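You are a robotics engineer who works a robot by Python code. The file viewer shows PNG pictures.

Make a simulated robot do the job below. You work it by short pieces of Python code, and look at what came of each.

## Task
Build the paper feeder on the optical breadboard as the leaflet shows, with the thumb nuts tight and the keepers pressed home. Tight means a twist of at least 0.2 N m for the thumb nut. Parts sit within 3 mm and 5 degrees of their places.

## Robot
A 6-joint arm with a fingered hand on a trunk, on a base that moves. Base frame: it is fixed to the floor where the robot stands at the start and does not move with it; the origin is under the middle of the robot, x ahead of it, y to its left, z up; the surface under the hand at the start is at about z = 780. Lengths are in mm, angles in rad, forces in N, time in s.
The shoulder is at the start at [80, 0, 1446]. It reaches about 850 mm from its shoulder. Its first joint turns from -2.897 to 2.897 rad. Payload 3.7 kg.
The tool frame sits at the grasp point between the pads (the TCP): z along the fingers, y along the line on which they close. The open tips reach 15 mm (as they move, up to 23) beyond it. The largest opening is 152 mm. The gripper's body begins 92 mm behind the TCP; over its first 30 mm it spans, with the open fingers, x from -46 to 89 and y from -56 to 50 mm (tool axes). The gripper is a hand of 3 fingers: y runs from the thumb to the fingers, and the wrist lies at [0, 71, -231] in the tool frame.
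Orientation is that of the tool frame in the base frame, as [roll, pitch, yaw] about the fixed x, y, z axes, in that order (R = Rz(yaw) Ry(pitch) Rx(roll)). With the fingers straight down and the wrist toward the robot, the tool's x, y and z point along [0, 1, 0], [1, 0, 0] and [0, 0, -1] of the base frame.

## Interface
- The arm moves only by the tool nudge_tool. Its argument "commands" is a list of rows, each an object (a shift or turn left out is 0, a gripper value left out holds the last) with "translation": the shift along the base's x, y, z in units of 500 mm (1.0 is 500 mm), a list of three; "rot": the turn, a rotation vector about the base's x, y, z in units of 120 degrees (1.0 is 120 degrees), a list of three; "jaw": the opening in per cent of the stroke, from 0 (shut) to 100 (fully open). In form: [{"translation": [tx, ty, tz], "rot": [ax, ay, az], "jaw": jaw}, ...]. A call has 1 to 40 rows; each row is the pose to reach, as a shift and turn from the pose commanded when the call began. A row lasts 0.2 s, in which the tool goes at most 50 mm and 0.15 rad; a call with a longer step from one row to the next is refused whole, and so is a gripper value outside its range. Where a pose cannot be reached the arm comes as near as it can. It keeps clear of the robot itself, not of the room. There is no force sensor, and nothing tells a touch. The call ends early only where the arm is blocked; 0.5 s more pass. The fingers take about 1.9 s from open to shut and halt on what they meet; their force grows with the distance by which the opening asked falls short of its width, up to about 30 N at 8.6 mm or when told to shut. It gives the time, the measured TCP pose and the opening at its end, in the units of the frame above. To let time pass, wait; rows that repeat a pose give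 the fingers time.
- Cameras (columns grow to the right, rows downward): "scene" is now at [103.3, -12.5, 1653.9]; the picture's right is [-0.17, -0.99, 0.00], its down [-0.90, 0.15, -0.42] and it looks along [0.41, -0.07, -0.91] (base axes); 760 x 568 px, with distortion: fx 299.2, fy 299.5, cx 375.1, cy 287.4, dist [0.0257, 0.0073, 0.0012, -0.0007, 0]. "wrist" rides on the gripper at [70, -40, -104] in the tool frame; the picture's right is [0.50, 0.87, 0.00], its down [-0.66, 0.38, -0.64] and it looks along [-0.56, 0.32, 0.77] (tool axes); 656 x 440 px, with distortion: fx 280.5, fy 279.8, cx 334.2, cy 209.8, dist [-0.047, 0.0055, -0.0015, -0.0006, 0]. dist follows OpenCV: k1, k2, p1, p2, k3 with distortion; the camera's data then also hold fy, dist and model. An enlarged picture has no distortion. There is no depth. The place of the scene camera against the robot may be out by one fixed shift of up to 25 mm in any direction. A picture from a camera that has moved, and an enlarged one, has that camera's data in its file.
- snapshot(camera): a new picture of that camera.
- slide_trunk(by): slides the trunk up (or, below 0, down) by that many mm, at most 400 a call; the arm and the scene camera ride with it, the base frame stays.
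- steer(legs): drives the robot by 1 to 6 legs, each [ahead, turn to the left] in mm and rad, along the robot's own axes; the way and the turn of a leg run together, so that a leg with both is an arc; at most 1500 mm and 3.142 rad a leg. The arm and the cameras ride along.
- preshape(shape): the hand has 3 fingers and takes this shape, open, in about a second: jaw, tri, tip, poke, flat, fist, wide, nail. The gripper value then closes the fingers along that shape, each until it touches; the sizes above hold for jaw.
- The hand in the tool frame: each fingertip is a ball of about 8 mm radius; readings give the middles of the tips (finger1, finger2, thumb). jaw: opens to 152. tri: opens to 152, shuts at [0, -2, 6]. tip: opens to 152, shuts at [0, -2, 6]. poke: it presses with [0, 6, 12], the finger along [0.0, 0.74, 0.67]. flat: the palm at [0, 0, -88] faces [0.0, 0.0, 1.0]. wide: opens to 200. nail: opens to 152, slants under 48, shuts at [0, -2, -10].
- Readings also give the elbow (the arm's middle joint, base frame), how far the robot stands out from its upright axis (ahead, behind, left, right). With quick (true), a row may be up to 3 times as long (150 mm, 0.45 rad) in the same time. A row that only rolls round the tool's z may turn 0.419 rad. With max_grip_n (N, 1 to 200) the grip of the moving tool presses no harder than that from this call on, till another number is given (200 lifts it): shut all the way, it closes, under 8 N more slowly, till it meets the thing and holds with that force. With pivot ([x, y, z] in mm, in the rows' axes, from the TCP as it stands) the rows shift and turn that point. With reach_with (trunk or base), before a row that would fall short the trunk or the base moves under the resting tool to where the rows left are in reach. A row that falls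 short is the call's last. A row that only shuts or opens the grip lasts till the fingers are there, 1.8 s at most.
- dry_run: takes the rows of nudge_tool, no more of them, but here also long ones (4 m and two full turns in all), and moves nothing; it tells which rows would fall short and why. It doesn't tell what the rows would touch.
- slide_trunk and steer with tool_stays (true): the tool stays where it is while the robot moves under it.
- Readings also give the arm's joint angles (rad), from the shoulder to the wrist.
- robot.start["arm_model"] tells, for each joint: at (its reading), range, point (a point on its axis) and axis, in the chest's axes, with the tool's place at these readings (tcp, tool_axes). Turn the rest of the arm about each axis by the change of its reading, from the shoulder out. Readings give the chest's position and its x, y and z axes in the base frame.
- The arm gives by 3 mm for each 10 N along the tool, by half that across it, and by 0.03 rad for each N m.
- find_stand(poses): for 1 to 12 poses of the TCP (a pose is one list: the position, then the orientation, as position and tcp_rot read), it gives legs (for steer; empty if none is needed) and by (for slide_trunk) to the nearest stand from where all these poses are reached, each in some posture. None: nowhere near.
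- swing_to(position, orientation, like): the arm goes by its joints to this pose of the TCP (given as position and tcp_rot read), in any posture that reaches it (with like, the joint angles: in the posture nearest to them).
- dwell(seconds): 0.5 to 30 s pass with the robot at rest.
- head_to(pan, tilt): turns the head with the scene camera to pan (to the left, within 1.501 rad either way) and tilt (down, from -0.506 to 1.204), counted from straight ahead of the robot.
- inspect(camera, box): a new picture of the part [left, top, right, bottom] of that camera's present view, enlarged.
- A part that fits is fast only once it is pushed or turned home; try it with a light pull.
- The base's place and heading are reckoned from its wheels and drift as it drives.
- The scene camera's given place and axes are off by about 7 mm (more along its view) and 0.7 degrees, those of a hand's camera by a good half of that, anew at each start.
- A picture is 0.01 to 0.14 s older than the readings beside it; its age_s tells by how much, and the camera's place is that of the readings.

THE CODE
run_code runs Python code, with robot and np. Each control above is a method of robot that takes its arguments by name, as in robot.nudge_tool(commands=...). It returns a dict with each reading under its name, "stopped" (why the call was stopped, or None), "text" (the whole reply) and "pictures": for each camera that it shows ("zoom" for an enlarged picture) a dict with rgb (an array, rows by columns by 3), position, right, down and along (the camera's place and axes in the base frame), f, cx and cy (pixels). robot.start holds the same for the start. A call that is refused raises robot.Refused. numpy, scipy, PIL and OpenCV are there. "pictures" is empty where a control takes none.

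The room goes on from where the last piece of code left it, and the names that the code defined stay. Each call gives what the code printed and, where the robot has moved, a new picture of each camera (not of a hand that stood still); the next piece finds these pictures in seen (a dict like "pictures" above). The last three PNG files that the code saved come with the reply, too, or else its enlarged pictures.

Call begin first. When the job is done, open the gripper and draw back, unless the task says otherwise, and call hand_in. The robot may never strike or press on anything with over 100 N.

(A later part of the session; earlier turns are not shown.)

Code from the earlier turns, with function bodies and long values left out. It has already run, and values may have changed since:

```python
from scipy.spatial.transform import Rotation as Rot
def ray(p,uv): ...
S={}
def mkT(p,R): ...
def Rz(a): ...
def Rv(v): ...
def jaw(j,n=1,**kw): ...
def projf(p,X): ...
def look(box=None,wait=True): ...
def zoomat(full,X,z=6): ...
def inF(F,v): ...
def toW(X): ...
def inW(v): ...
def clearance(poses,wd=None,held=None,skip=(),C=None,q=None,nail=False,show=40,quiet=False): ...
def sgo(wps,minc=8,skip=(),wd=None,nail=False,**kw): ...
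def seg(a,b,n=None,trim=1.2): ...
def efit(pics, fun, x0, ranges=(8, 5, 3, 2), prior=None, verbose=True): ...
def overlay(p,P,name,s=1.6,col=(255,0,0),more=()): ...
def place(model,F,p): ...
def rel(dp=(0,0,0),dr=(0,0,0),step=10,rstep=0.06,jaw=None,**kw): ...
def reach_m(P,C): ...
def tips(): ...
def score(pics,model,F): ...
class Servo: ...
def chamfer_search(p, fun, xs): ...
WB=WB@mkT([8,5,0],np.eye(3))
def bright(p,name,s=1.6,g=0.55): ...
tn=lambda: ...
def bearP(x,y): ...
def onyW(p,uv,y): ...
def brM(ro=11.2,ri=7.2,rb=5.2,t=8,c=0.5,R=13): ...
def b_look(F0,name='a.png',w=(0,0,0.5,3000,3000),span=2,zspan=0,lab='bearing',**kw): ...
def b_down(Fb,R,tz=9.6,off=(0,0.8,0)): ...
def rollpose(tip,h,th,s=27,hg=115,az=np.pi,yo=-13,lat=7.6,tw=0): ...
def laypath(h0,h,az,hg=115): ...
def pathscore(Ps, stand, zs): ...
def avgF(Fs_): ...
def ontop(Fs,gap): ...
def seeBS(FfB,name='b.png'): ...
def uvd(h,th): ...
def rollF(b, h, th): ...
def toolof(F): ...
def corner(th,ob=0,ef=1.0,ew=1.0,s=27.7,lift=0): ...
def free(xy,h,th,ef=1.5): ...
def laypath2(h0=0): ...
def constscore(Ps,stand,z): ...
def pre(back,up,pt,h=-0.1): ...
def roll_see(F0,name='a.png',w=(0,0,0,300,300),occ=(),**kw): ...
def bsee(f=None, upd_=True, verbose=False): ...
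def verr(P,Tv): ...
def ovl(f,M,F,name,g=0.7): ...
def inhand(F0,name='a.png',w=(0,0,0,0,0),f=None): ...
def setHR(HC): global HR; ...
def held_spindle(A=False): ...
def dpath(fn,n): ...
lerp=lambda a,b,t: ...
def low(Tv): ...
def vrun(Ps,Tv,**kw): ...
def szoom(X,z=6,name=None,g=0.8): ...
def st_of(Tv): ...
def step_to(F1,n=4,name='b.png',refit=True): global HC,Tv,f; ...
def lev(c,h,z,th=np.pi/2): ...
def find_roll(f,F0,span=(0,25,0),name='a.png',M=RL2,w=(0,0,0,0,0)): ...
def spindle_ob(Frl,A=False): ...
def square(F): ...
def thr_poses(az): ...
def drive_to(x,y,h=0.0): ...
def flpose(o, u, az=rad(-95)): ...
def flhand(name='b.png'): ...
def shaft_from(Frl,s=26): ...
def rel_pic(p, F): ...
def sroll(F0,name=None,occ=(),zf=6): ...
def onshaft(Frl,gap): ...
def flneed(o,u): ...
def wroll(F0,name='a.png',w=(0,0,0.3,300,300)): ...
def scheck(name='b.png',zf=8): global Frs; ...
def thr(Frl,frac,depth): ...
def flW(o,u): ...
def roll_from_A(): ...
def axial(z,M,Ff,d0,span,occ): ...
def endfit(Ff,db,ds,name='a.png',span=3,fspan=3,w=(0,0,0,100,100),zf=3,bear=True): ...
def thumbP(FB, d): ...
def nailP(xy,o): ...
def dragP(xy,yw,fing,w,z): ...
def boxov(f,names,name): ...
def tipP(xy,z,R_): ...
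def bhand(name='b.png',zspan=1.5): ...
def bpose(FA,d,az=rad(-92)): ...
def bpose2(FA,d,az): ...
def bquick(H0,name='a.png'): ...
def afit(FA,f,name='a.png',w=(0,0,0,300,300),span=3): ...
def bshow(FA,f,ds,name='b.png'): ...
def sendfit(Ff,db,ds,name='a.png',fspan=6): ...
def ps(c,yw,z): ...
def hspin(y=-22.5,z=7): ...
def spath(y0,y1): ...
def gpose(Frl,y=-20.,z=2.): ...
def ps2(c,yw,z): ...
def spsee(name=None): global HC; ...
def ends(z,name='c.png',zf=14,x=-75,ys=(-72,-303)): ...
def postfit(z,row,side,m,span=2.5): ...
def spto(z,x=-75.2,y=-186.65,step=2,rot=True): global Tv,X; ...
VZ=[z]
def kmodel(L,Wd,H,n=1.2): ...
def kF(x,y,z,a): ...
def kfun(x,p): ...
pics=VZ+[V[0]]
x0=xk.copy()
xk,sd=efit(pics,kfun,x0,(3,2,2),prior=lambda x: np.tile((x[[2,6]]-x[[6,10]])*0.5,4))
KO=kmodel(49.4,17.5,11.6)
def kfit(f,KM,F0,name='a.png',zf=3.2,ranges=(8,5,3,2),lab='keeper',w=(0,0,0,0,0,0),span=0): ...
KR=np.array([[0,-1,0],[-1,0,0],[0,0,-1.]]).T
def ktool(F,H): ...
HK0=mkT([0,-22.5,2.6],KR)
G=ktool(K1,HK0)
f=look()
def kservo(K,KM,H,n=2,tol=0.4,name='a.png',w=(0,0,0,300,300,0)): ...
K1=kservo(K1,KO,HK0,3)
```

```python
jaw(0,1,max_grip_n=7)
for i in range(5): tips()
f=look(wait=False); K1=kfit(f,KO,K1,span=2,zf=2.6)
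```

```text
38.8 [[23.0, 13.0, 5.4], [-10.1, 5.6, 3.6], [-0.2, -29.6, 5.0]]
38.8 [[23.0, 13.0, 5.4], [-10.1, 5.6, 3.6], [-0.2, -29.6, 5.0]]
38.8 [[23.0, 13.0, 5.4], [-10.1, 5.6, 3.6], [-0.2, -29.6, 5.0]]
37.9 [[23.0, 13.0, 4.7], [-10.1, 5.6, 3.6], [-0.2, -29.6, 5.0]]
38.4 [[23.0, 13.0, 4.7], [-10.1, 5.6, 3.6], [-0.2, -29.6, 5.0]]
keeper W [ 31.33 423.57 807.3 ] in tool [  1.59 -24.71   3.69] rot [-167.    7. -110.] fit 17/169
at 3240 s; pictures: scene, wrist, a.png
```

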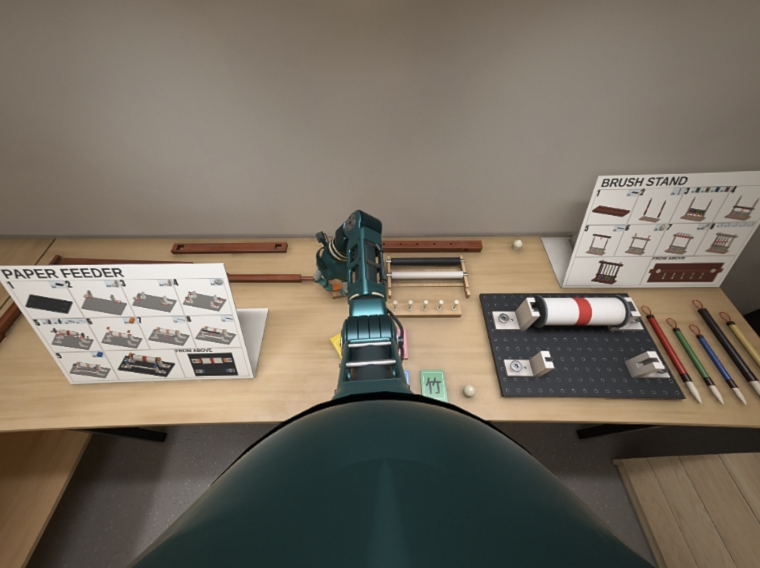

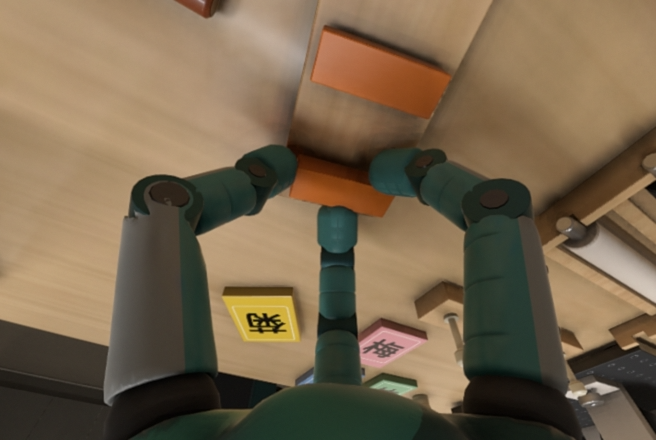

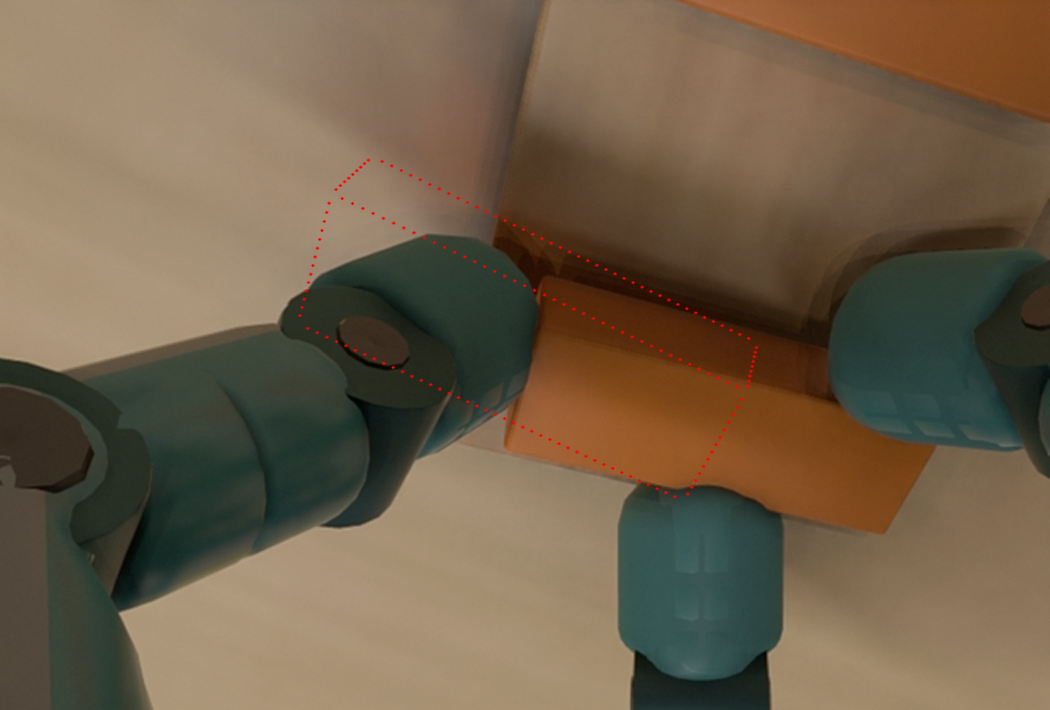

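```python
def ksearch(f,KM,F0,sx=(-30,30),sy=(-30,30),sa=(-0.4,0.4),st=1.5,sta=0.04):
    P0,T0_,_=KM; top=P0[:,2]>-0.01; P0=P0[top][::2];T0_=T0_[top][::2]; one=np.ones(len(P0),bool)
    xs=[(a,b,c) for a in np.arange(sx[0],sx[1]+.01,st) for b in np.arange(sy[0],sy[1]+.01,st) for c in np.arange(sa[0],sa[1]+.001,sta)]
    Fx=lambda x: F0@mkT([x[0],x[1],0],Rz(x[2]))
    sc=chamfer_search(f,lambda x,p:(P0@Fx(x)[:3,:3].T+Fx(x)[:3,3],T0_@Fx(x)[:3,:3].T,one),xs); return Fx(xs[sc.argmax()])
K1o=kF(29.2,421.5,807.6,1.58); K2o=kF(83.9,421.9,807.8,1.58)
K1=ksearch(f,KO,K1o,(-35,-15),(-15,5),(0.1,0.4)); K1=kfit(f,KO,K1,name='a.png',zf=2.6,w=(0,0,0,300,300,0))
K2=ksearch(f,KO,K2o,(-25,0),(-15,5),(0.1,0.4)); K2=kfit(f,KO,K2,name='b.png',zf=2.6,w=(0,0,0,300,300,0))
sz=szoom(inW([100,424,805]),5,'c.png')
```

```text
keeper W [ 34.23 398.39 809.09] in tool [4.34 0.49 1.85] rot [  -0.   -3. -242.] fit 100/192
keeper W [ 86.27 413.83 808.26] in tool [ 56.47 -14.64   2.85] rot [   1.    9. -224.] fit 175/192
at 3240 s; pictures: a.png, b.png, c.png
```

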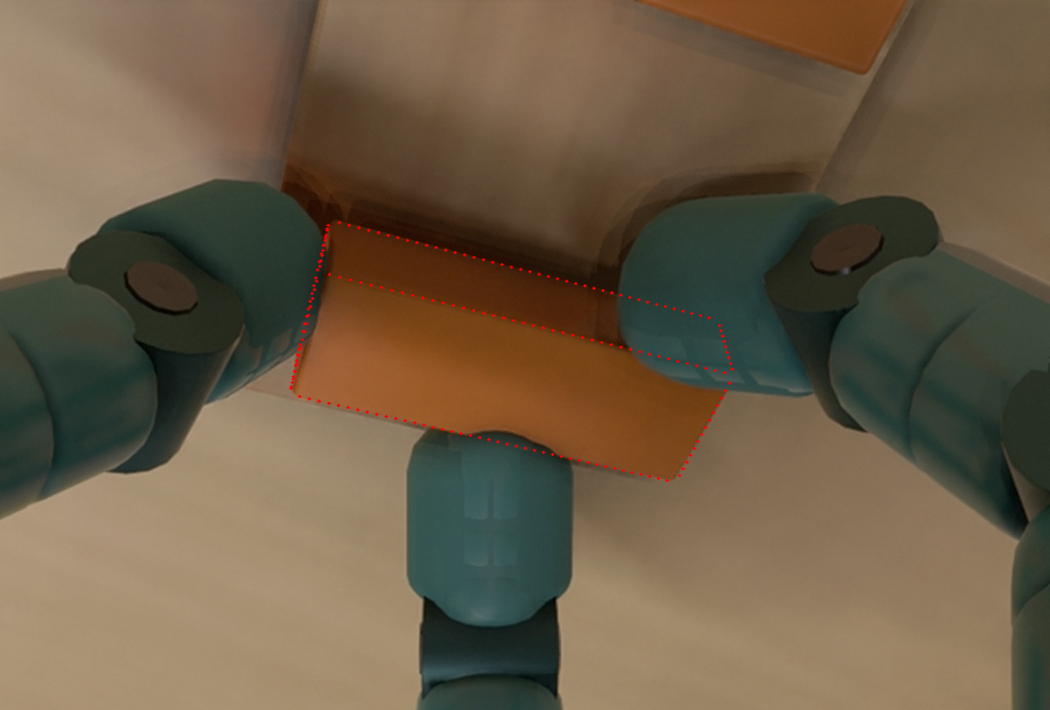

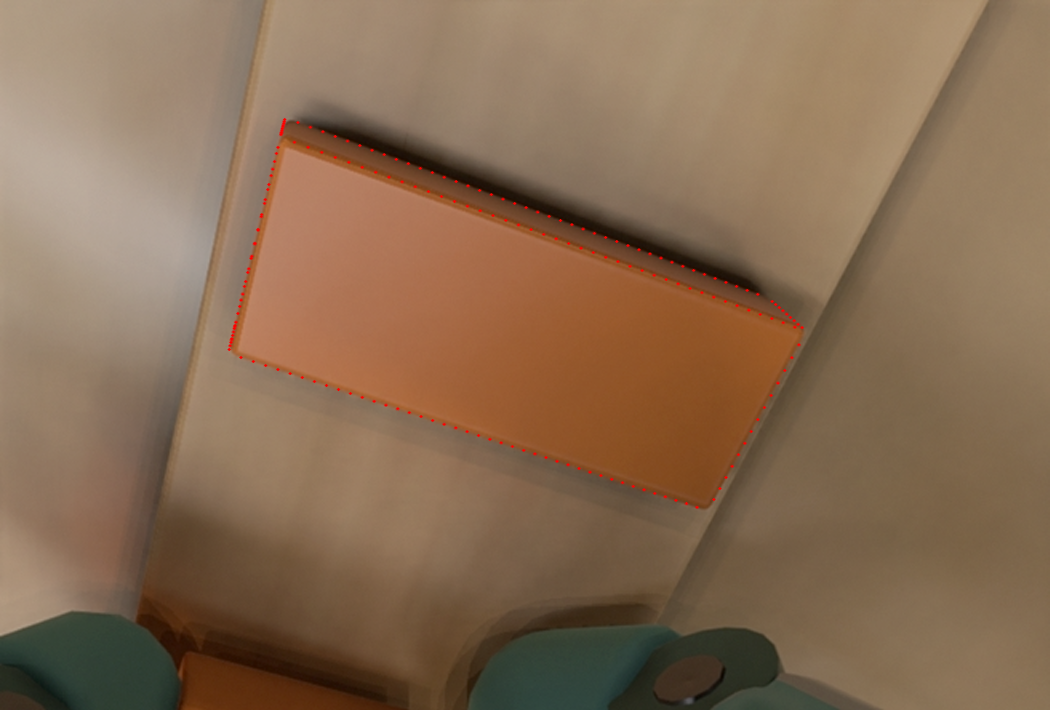

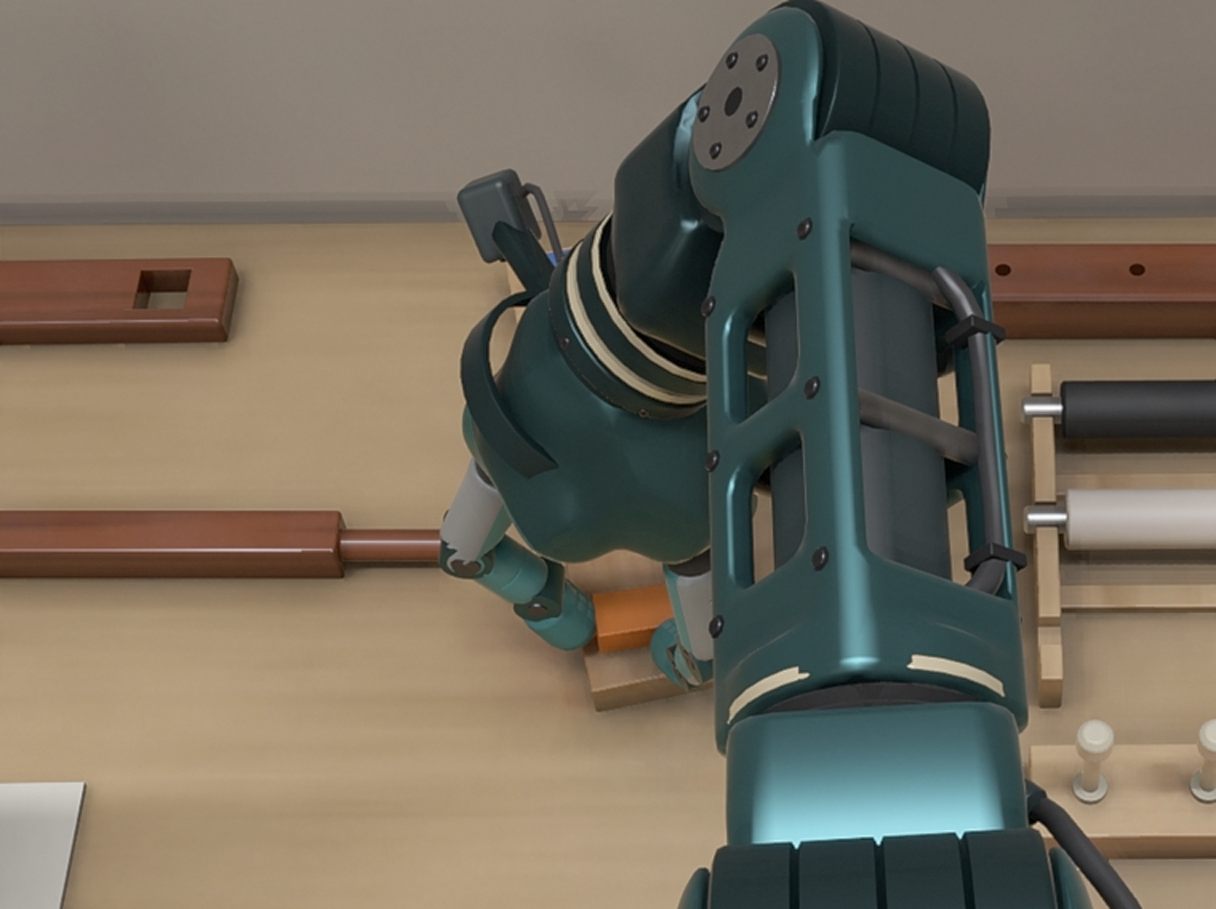

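```python
HK=np.linalg.inv(f['Tt'])@K1
K1t=K1o.copy(); K1t[2,3]=K1[2,3]
T=K1t@np.linalg.inv(HK); dp=T[:3,3]-f['Tt'][:3,3]; dr=Rot.from_matrix(T[:3,:3]@f['Tt'][:3,:3].T).as_rotvec(); dr[:2]=0; dp[2]=0.3; print(dp,dr)
print(reach_m((S['p']+dp,Rv(dr)@S['R']),S['C'])[0]); clearance([(S['p']+dp,Rv(dr)@S['R'])],skip=('krack',))
rel(dp,dr,step=2.5,rstep=0.025); tips()
f=look(wait=False); K1=kfit(f,KO,f['Tt']@HK,name='a.png',zf=2.6,w=(0,0,0,100,100,0),span=2)
K2=ksearch(f,KO,K2o,(-9,9),(-6,6),(-0.12,0.12)); K2=kfit(f,KO,K2,name='b.png',zf=2.6,w=(0,0,0,300,300,0))
```

```text
[-1.61 24.55  0.3 ] [ 0.    0.   -0.24]
0.539878384775359
clear: table 15(f20@0), post1t 34(th0@0)
38.7 [[22.9, 13.2, 4.9], [-9.1, 5.4, 2.6], [0.0, -30.0, 6.2]]
keeper W [ 29.98 420.68 808.76] in tool [5.61 1.04 1.78] rot [  24.  -17. -194.] fit 119/192
keeper W [ 84.85 422.99 808.19] in tool [ 58.5  -13.77   2.43] rot [   3.   11. -263.] fit 174/192
at 3243 s; pictures: scene, wrist, a.png, b.png
```

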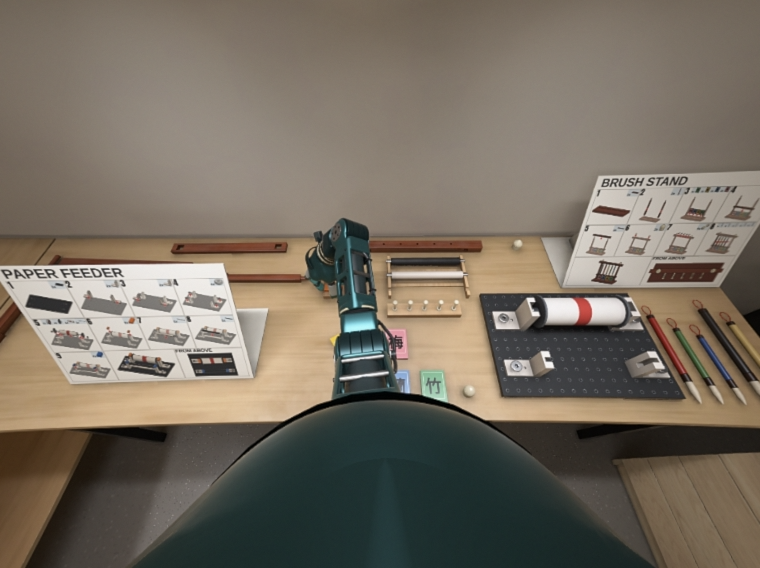

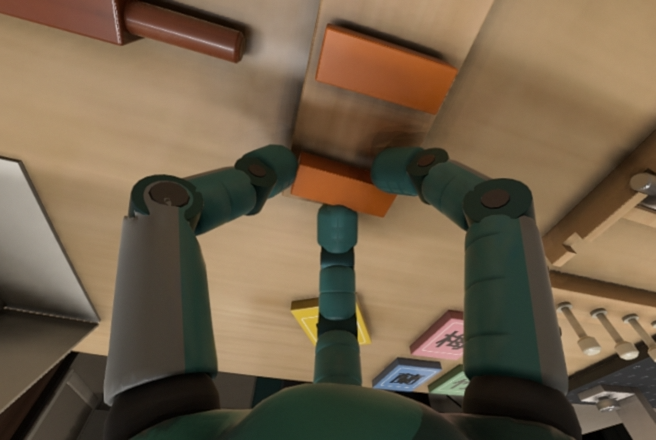

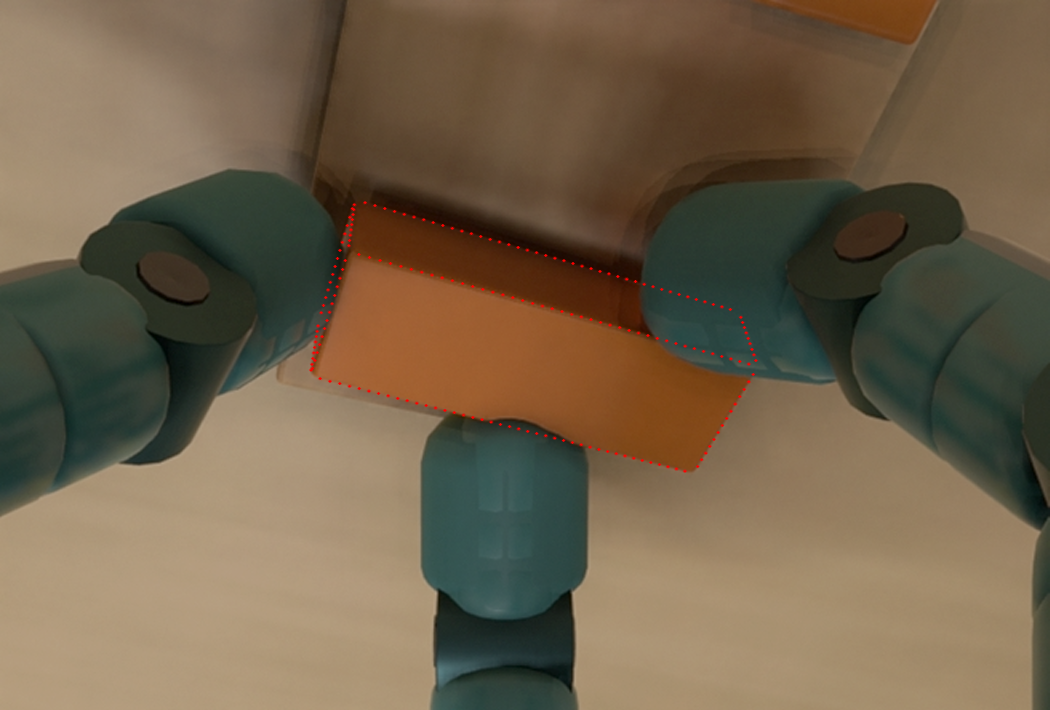

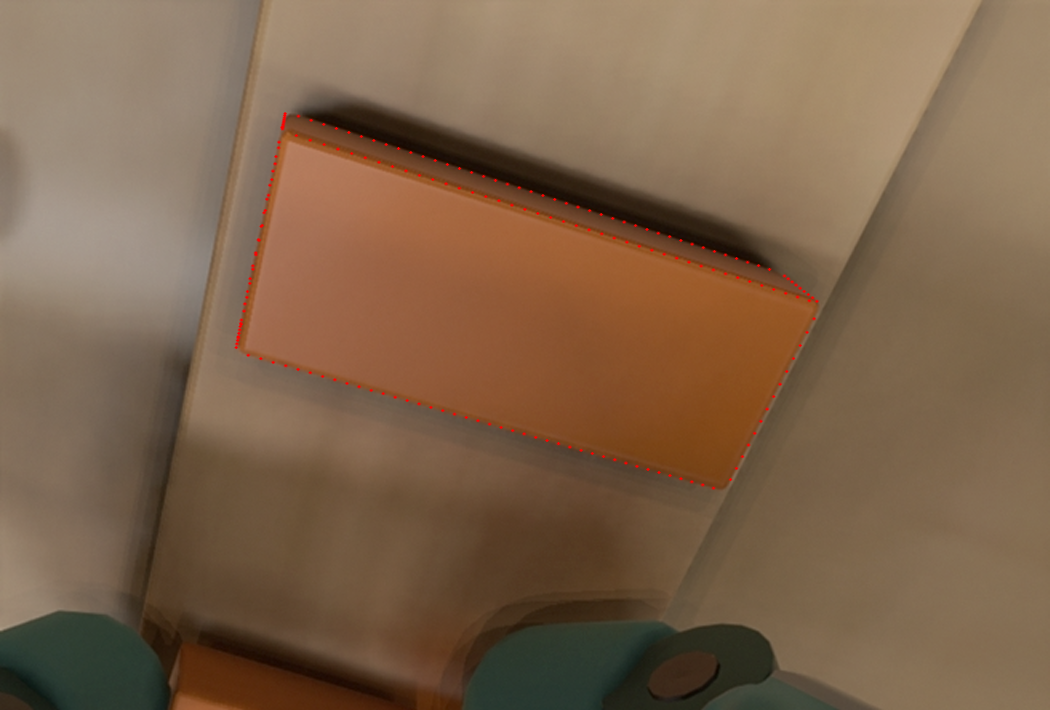

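```python
HK=np.linalg.inv(f['Tt'])@K1; Tpocket=f['Tt'].copy(); K1p=K1.copy()
rel((0,0,16),step=2); tips()
f=look(wait=False); K1=kfit(f,KO,f['Tt']@HK,name='a.png',zf=2.6,w=(0,0,0,10,10,0),span=2)
K2=kfit(f,KO,K2,name=None,zf=2.6,w=(0,0,0,300,300,0),span=2)
sz=szoom(inW([30,424,810]),12,'c.png')
```

```text
36.4 [[22.7, 13.2, 5.2], [-9.1, 5.4, 2.6], [0.3, -29.7, 5.7]]
keeper W [ 29.89 420.45 825.63] in tool [6.36 1.16 2.15] rot [  27.  -73. -137.] fit 108/192
keeper W [ 82.53 423.24 808.39] in tool [ 56.95 -13.69  19.37] rot [   2.   13. -251.] fit 174/192
at 3246 s; pictures: scene, wrist, a.png, c.png
```

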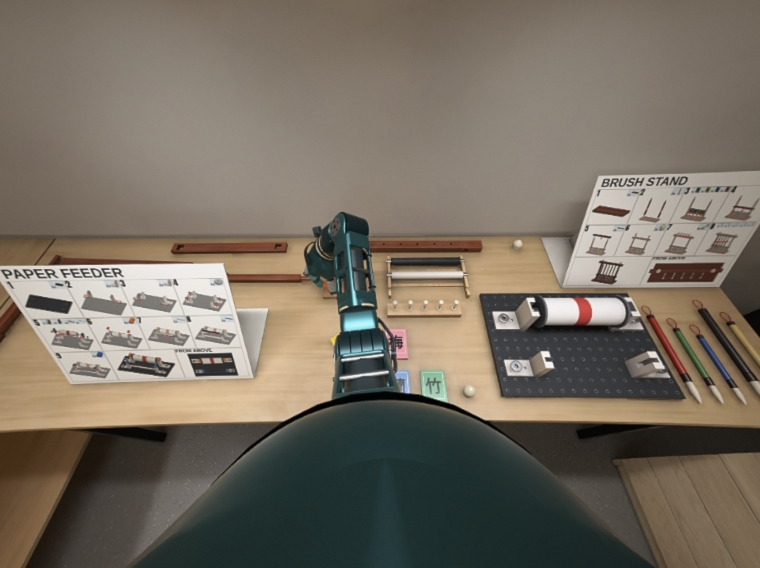

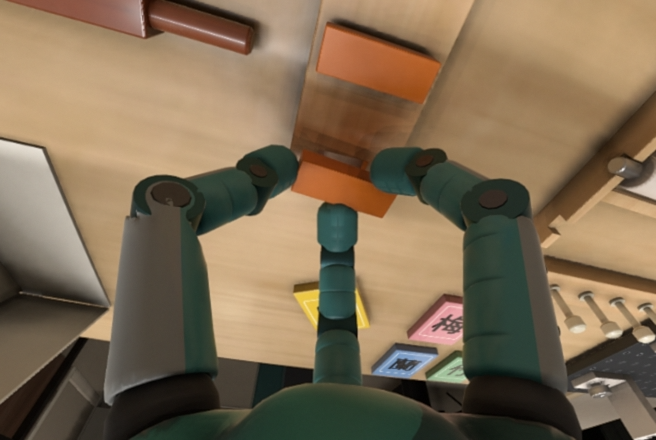

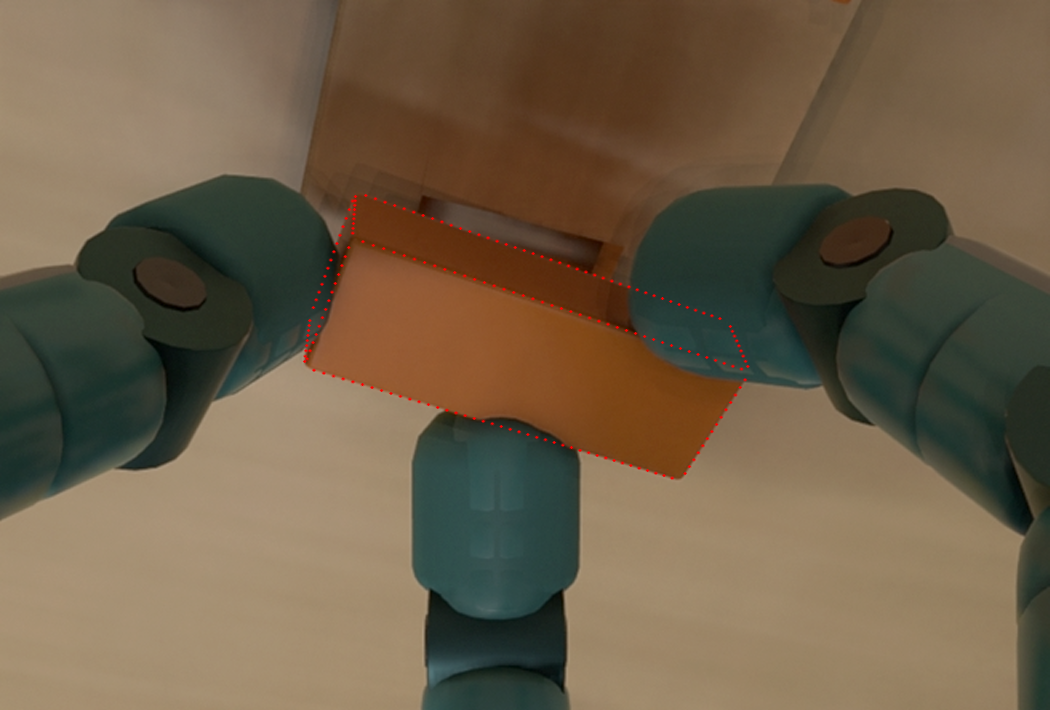

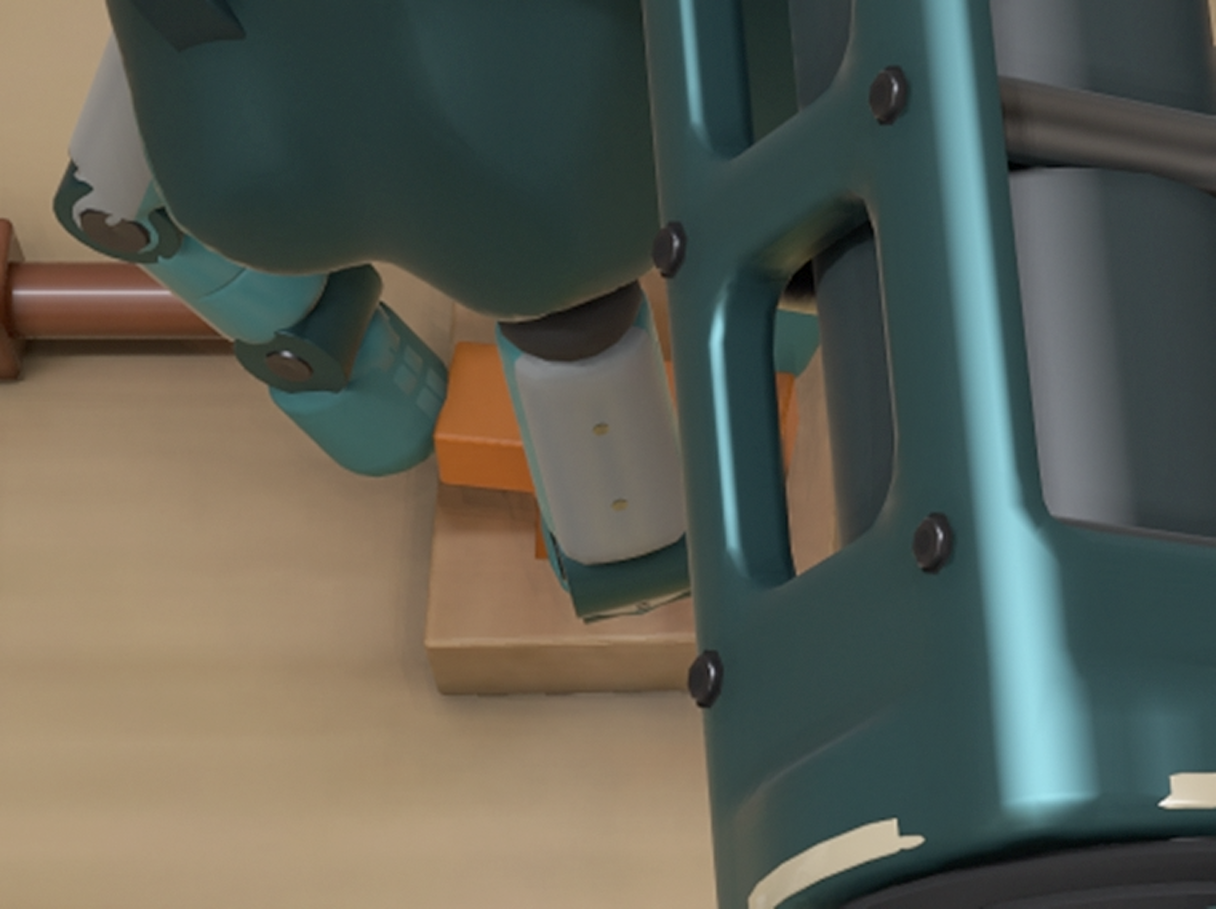

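```python
rel((0,0,16),step=3)
rel(WB[:3,:3]@[-35,0,8],step=8); tips()
f=look(wait=False); K1=kfit(f,KO,f['Tt']@np.linalg.inv(S['Tt'])@K1 if False else f['Tt']@mkT([6.36,1.16,2.15],Rv(np.array([27,-73,-137])/1000)@KR),name='a.png',zf=2.6,w=(0,0,0,10,10,0),span=2)
zp=zoomat(f,inW([30,421,796]),4); bright(zp,'b.png',g=0.7)
sz=szoom(K1[:3,3],12,'c.png')
```

```text
38.2 [[22.5, 13.0, 4.0], [-9.2, 4.9, 2.7], [0.3, -29.7, 5.7]]
keeper W [ -5.54 420.52 848.82] in tool [6.03 1.34 1.89] rot [   6.  -41. -132.] fit 116/192
at 3250 s; pictures: scene, wrist, a.png, b.png, c.png
```

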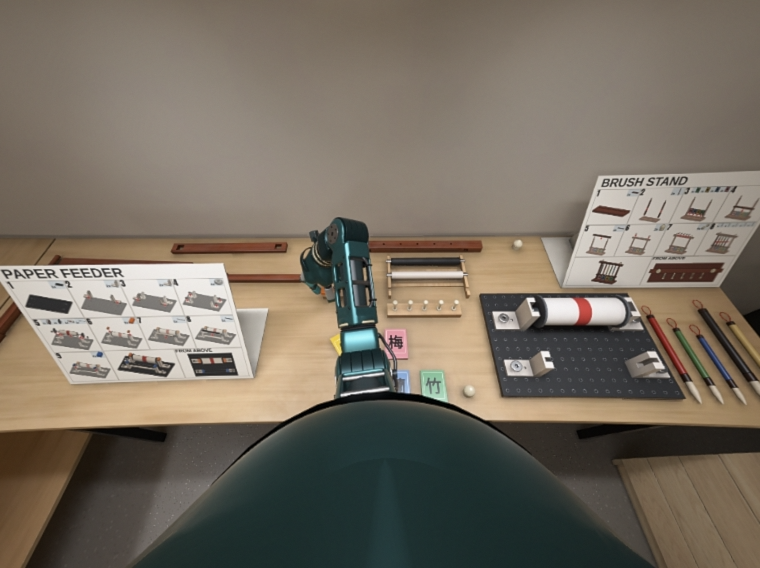

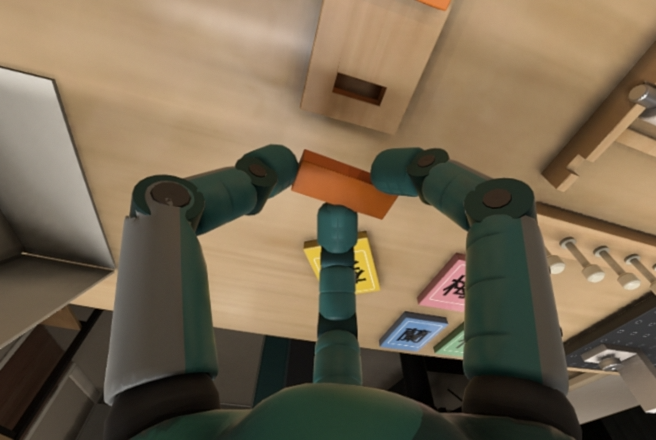

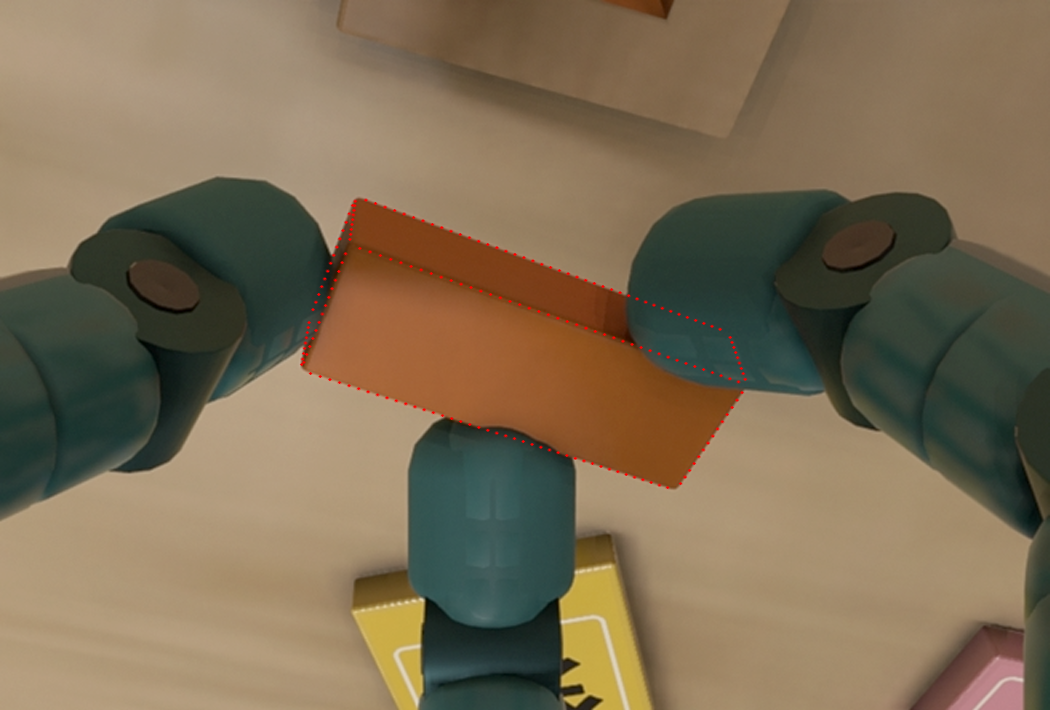

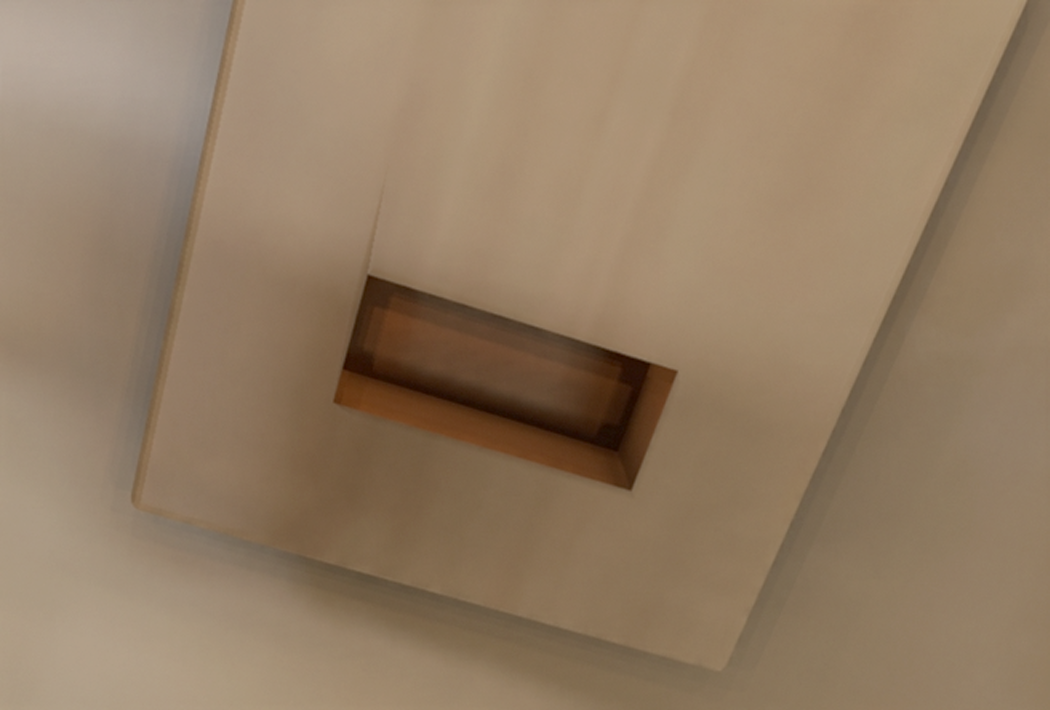

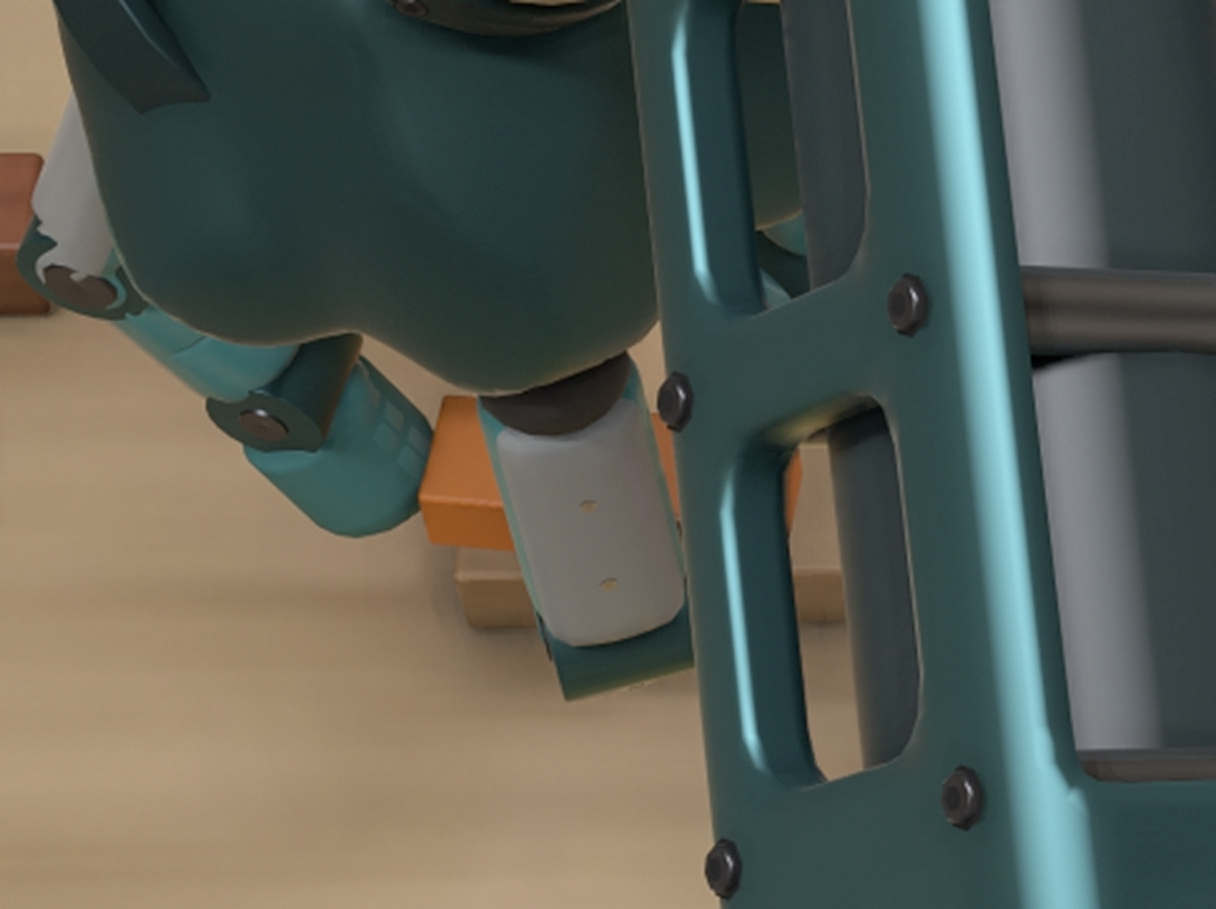

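```python
def onz(p,uv,z):
    v=ray(p,np.array(uv,float)); c=np.array(p['position']); return c+v*(z-c[2])/v[2]
for zpl in (796.3,):
    Pk=[toW(onz(zp,np.array(u)/1.6,zpl)) for u in [(369,274),(679,370),(632,490),(333,403)]]; print(np.array(Pk)); print('centre',np.mean(Pk,0))
    print('plank',[toW(onz(zp,np.array(u)/1.6,zpl)) for u in [(131,506),(724,671),(1029,0),(232,0)]])
# depth: bottom of near-right corner
c=onz(zp,np.array((632,490))/1.6,796.3)
for d in (4,6,8,10,12,14,16): print(d,projf(zp,c-[0,0,d])[0]*1.6)
Kh=np.linalg.inv(f['Tt'])@K1
rel(WB[:3,:3]@[20,0,0],step=8); f=look()
K2=kfit(f,KO,K2,name='a.png',zf=1.8,w=(0,0,0,300,300,0),span=2); zp=zoomat(f,inW([30,421,796]),4); bright(zp,'b.png',g=0.7)
```

```text
[[ 32.82 435.79 796.3 ]
 [ 33.33 407.38 796.3 ]
 [ 22.4  407.21 796.3 ]
 [ 21.8  435.68 796.3 ]]
centre [ 27.59 421.51 796.3 ]
plank [array([  7.6 , 450.89, 796.3 ]), array([  8.64, 391.6 , 796.3 ]), array([ 66.52, 392.53, 796.3 ]), array([ 48.46, 451.86, 796.3 ])]
4 [626.54 474.68]
6 [623.88 467.23]
8 [621.27 459.92]
10 [618.71 452.75]
12 [616.2 445.7]
14 [613.73 438.78]
16 [611.31 431.99]
keeper W [ 83.07 423.04 808.64] in tool [ 71.61 -17.64  42.3 ] rot [   3.   14. -255.] fit 115/192
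at 3251 s; pictures: scene, wrist, a.png, b.png
```

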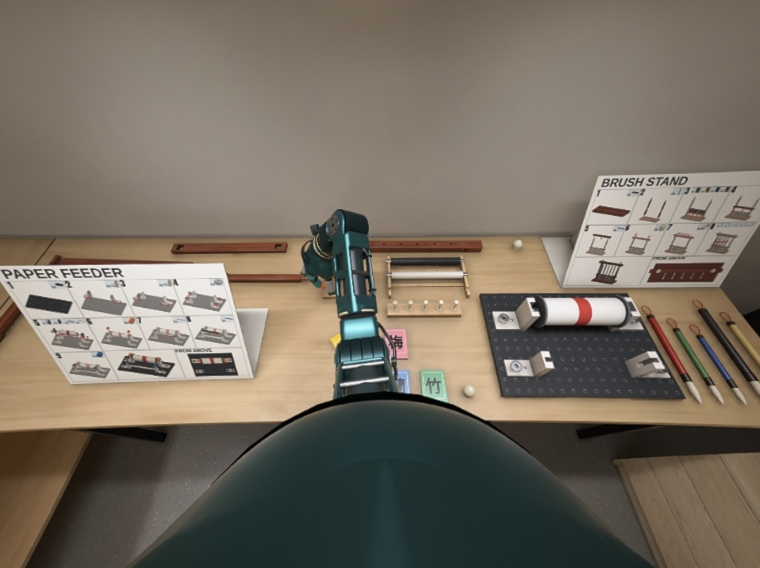

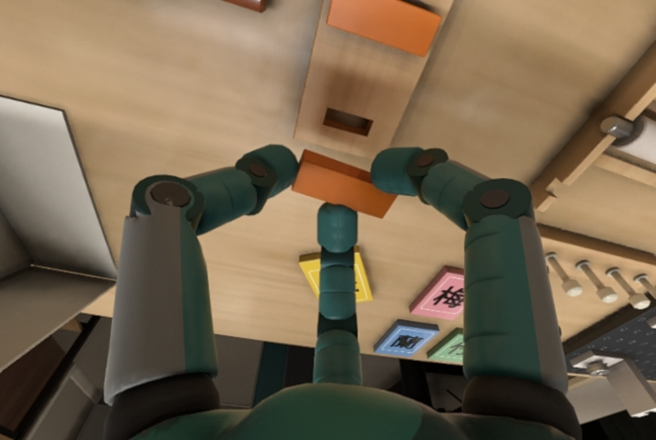

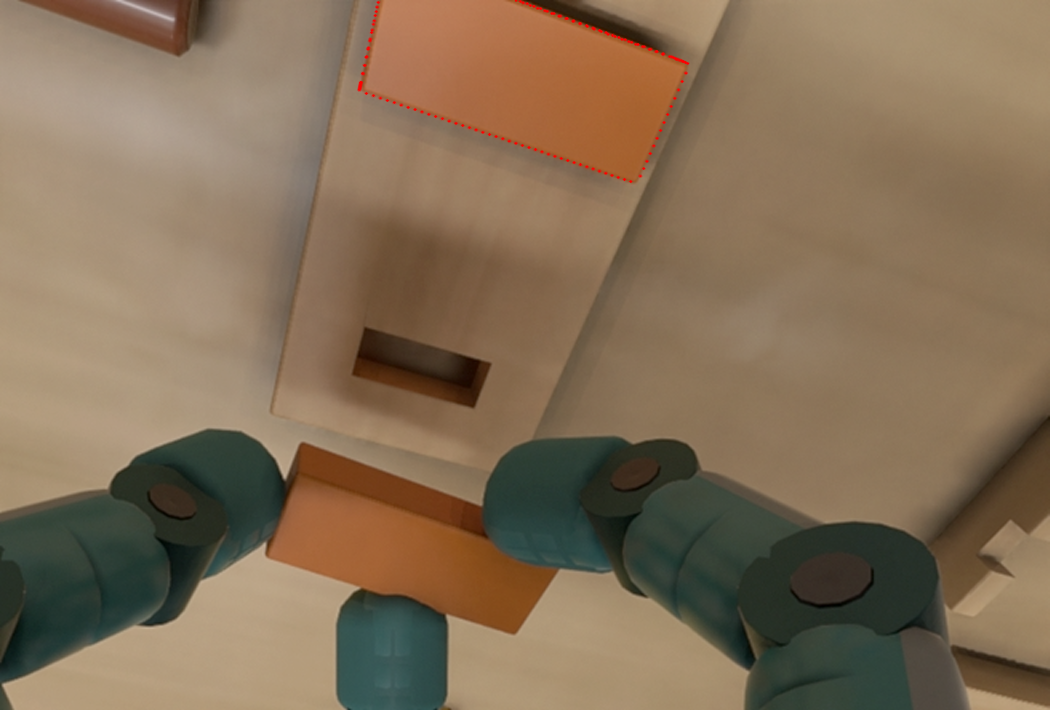

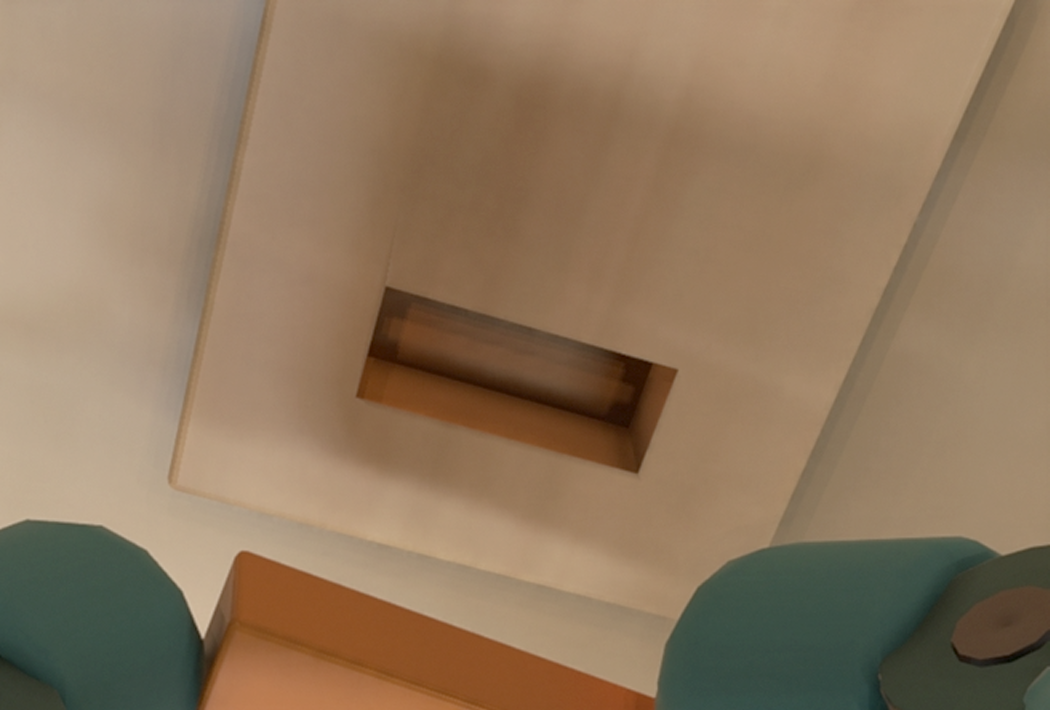

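```python
def pocket_model(a=14.2,b=5.5,end=19.5):
    z=-11.9; E=[seg((-a,s*b,z),(a,s*b,z),22) for s in (1,-1)]+[seg((s*a,-b,z),(s*a,b,z),10) for s in (1,-1)]
    E+=[seg((-29.6,end,z),(29.6,end,z),25)]+[seg((s*29.6,end,z),(s*29.6,-25,z),20) for s in (1,-1)]
    return np.vstack([x[0] for x in E]),np.vstack([x[1] for x in E]),[]
PK=pocket_model()
Kp=kfit(f,PK,kF(28,421.6,808.3,1.588),name='b.png',zf=2.8,w=(0,0,0,300,300,0),lab='pocket',span=2)
K1=kfit(f,KO,f['Tt']@Kh,name='a.png',zf=2.6,w=(0,0,0,10,10,0),span=1); Kh=np.linalg.inv(f['Tt'])@K1
T=Kp@mkT([0,0,13],np.eye(3))@np.linalg.inv(Kh)
dp=T[:3,3]-f['Tt'][:3,3]; dr=Rot.from_matrix(T[:3,:3]@f['Tt'][:3,:3].T).as_rotvec(); print(dp,dr)
rel(dp,dr,step=5,rstep=0.03); f=look()
K1=kfit(f,KO,f['Tt']@Kh,name='a.png',zf=2.6,w=(0,0,0,10,10,0),span=1); Kh=np.linalg.inv(f['Tt'])@K1
K2=kfit(f,KO,K2,name=None,zf=2.6,w=(0,0,0,300,300,0),span=2)
print((np.linalg.inv(Kp)@K1).round(3))
```

```text
pocket W [ 28.13 421.07 808.5 ] in tool [18.6  -3.07 42.43] rot [   4.    1. -250.] fit 109/129
keeper W [ 14.88 419.75 848.55] in tool [6.05 1.42 2.39] rot [  20.  -50. -132.] fit 113/192
[ 12.81  -1.   -27.38] [-0.03 -0.05  0.12]
keeper W [ 28.93 421.21 822.82] in tool [6.32 1.38 1.91] rot [  23.  -36. -126.] fit 113/192
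keeper W [ 82.76 423.   808.53] in tool [58.83 -6.62 18.77] rot [  56.  -32. -126.] fit 148/192
[[ 1.    0.   -0.01  0.13]
 [-0.    1.    0.01 -0.82]
 [ 0.01 -0.01  1.   14.31]
 [ 0.    0.    0.    1.  ]]
at 3254 s; pictures: scene, wrist, b.png, a.png
```

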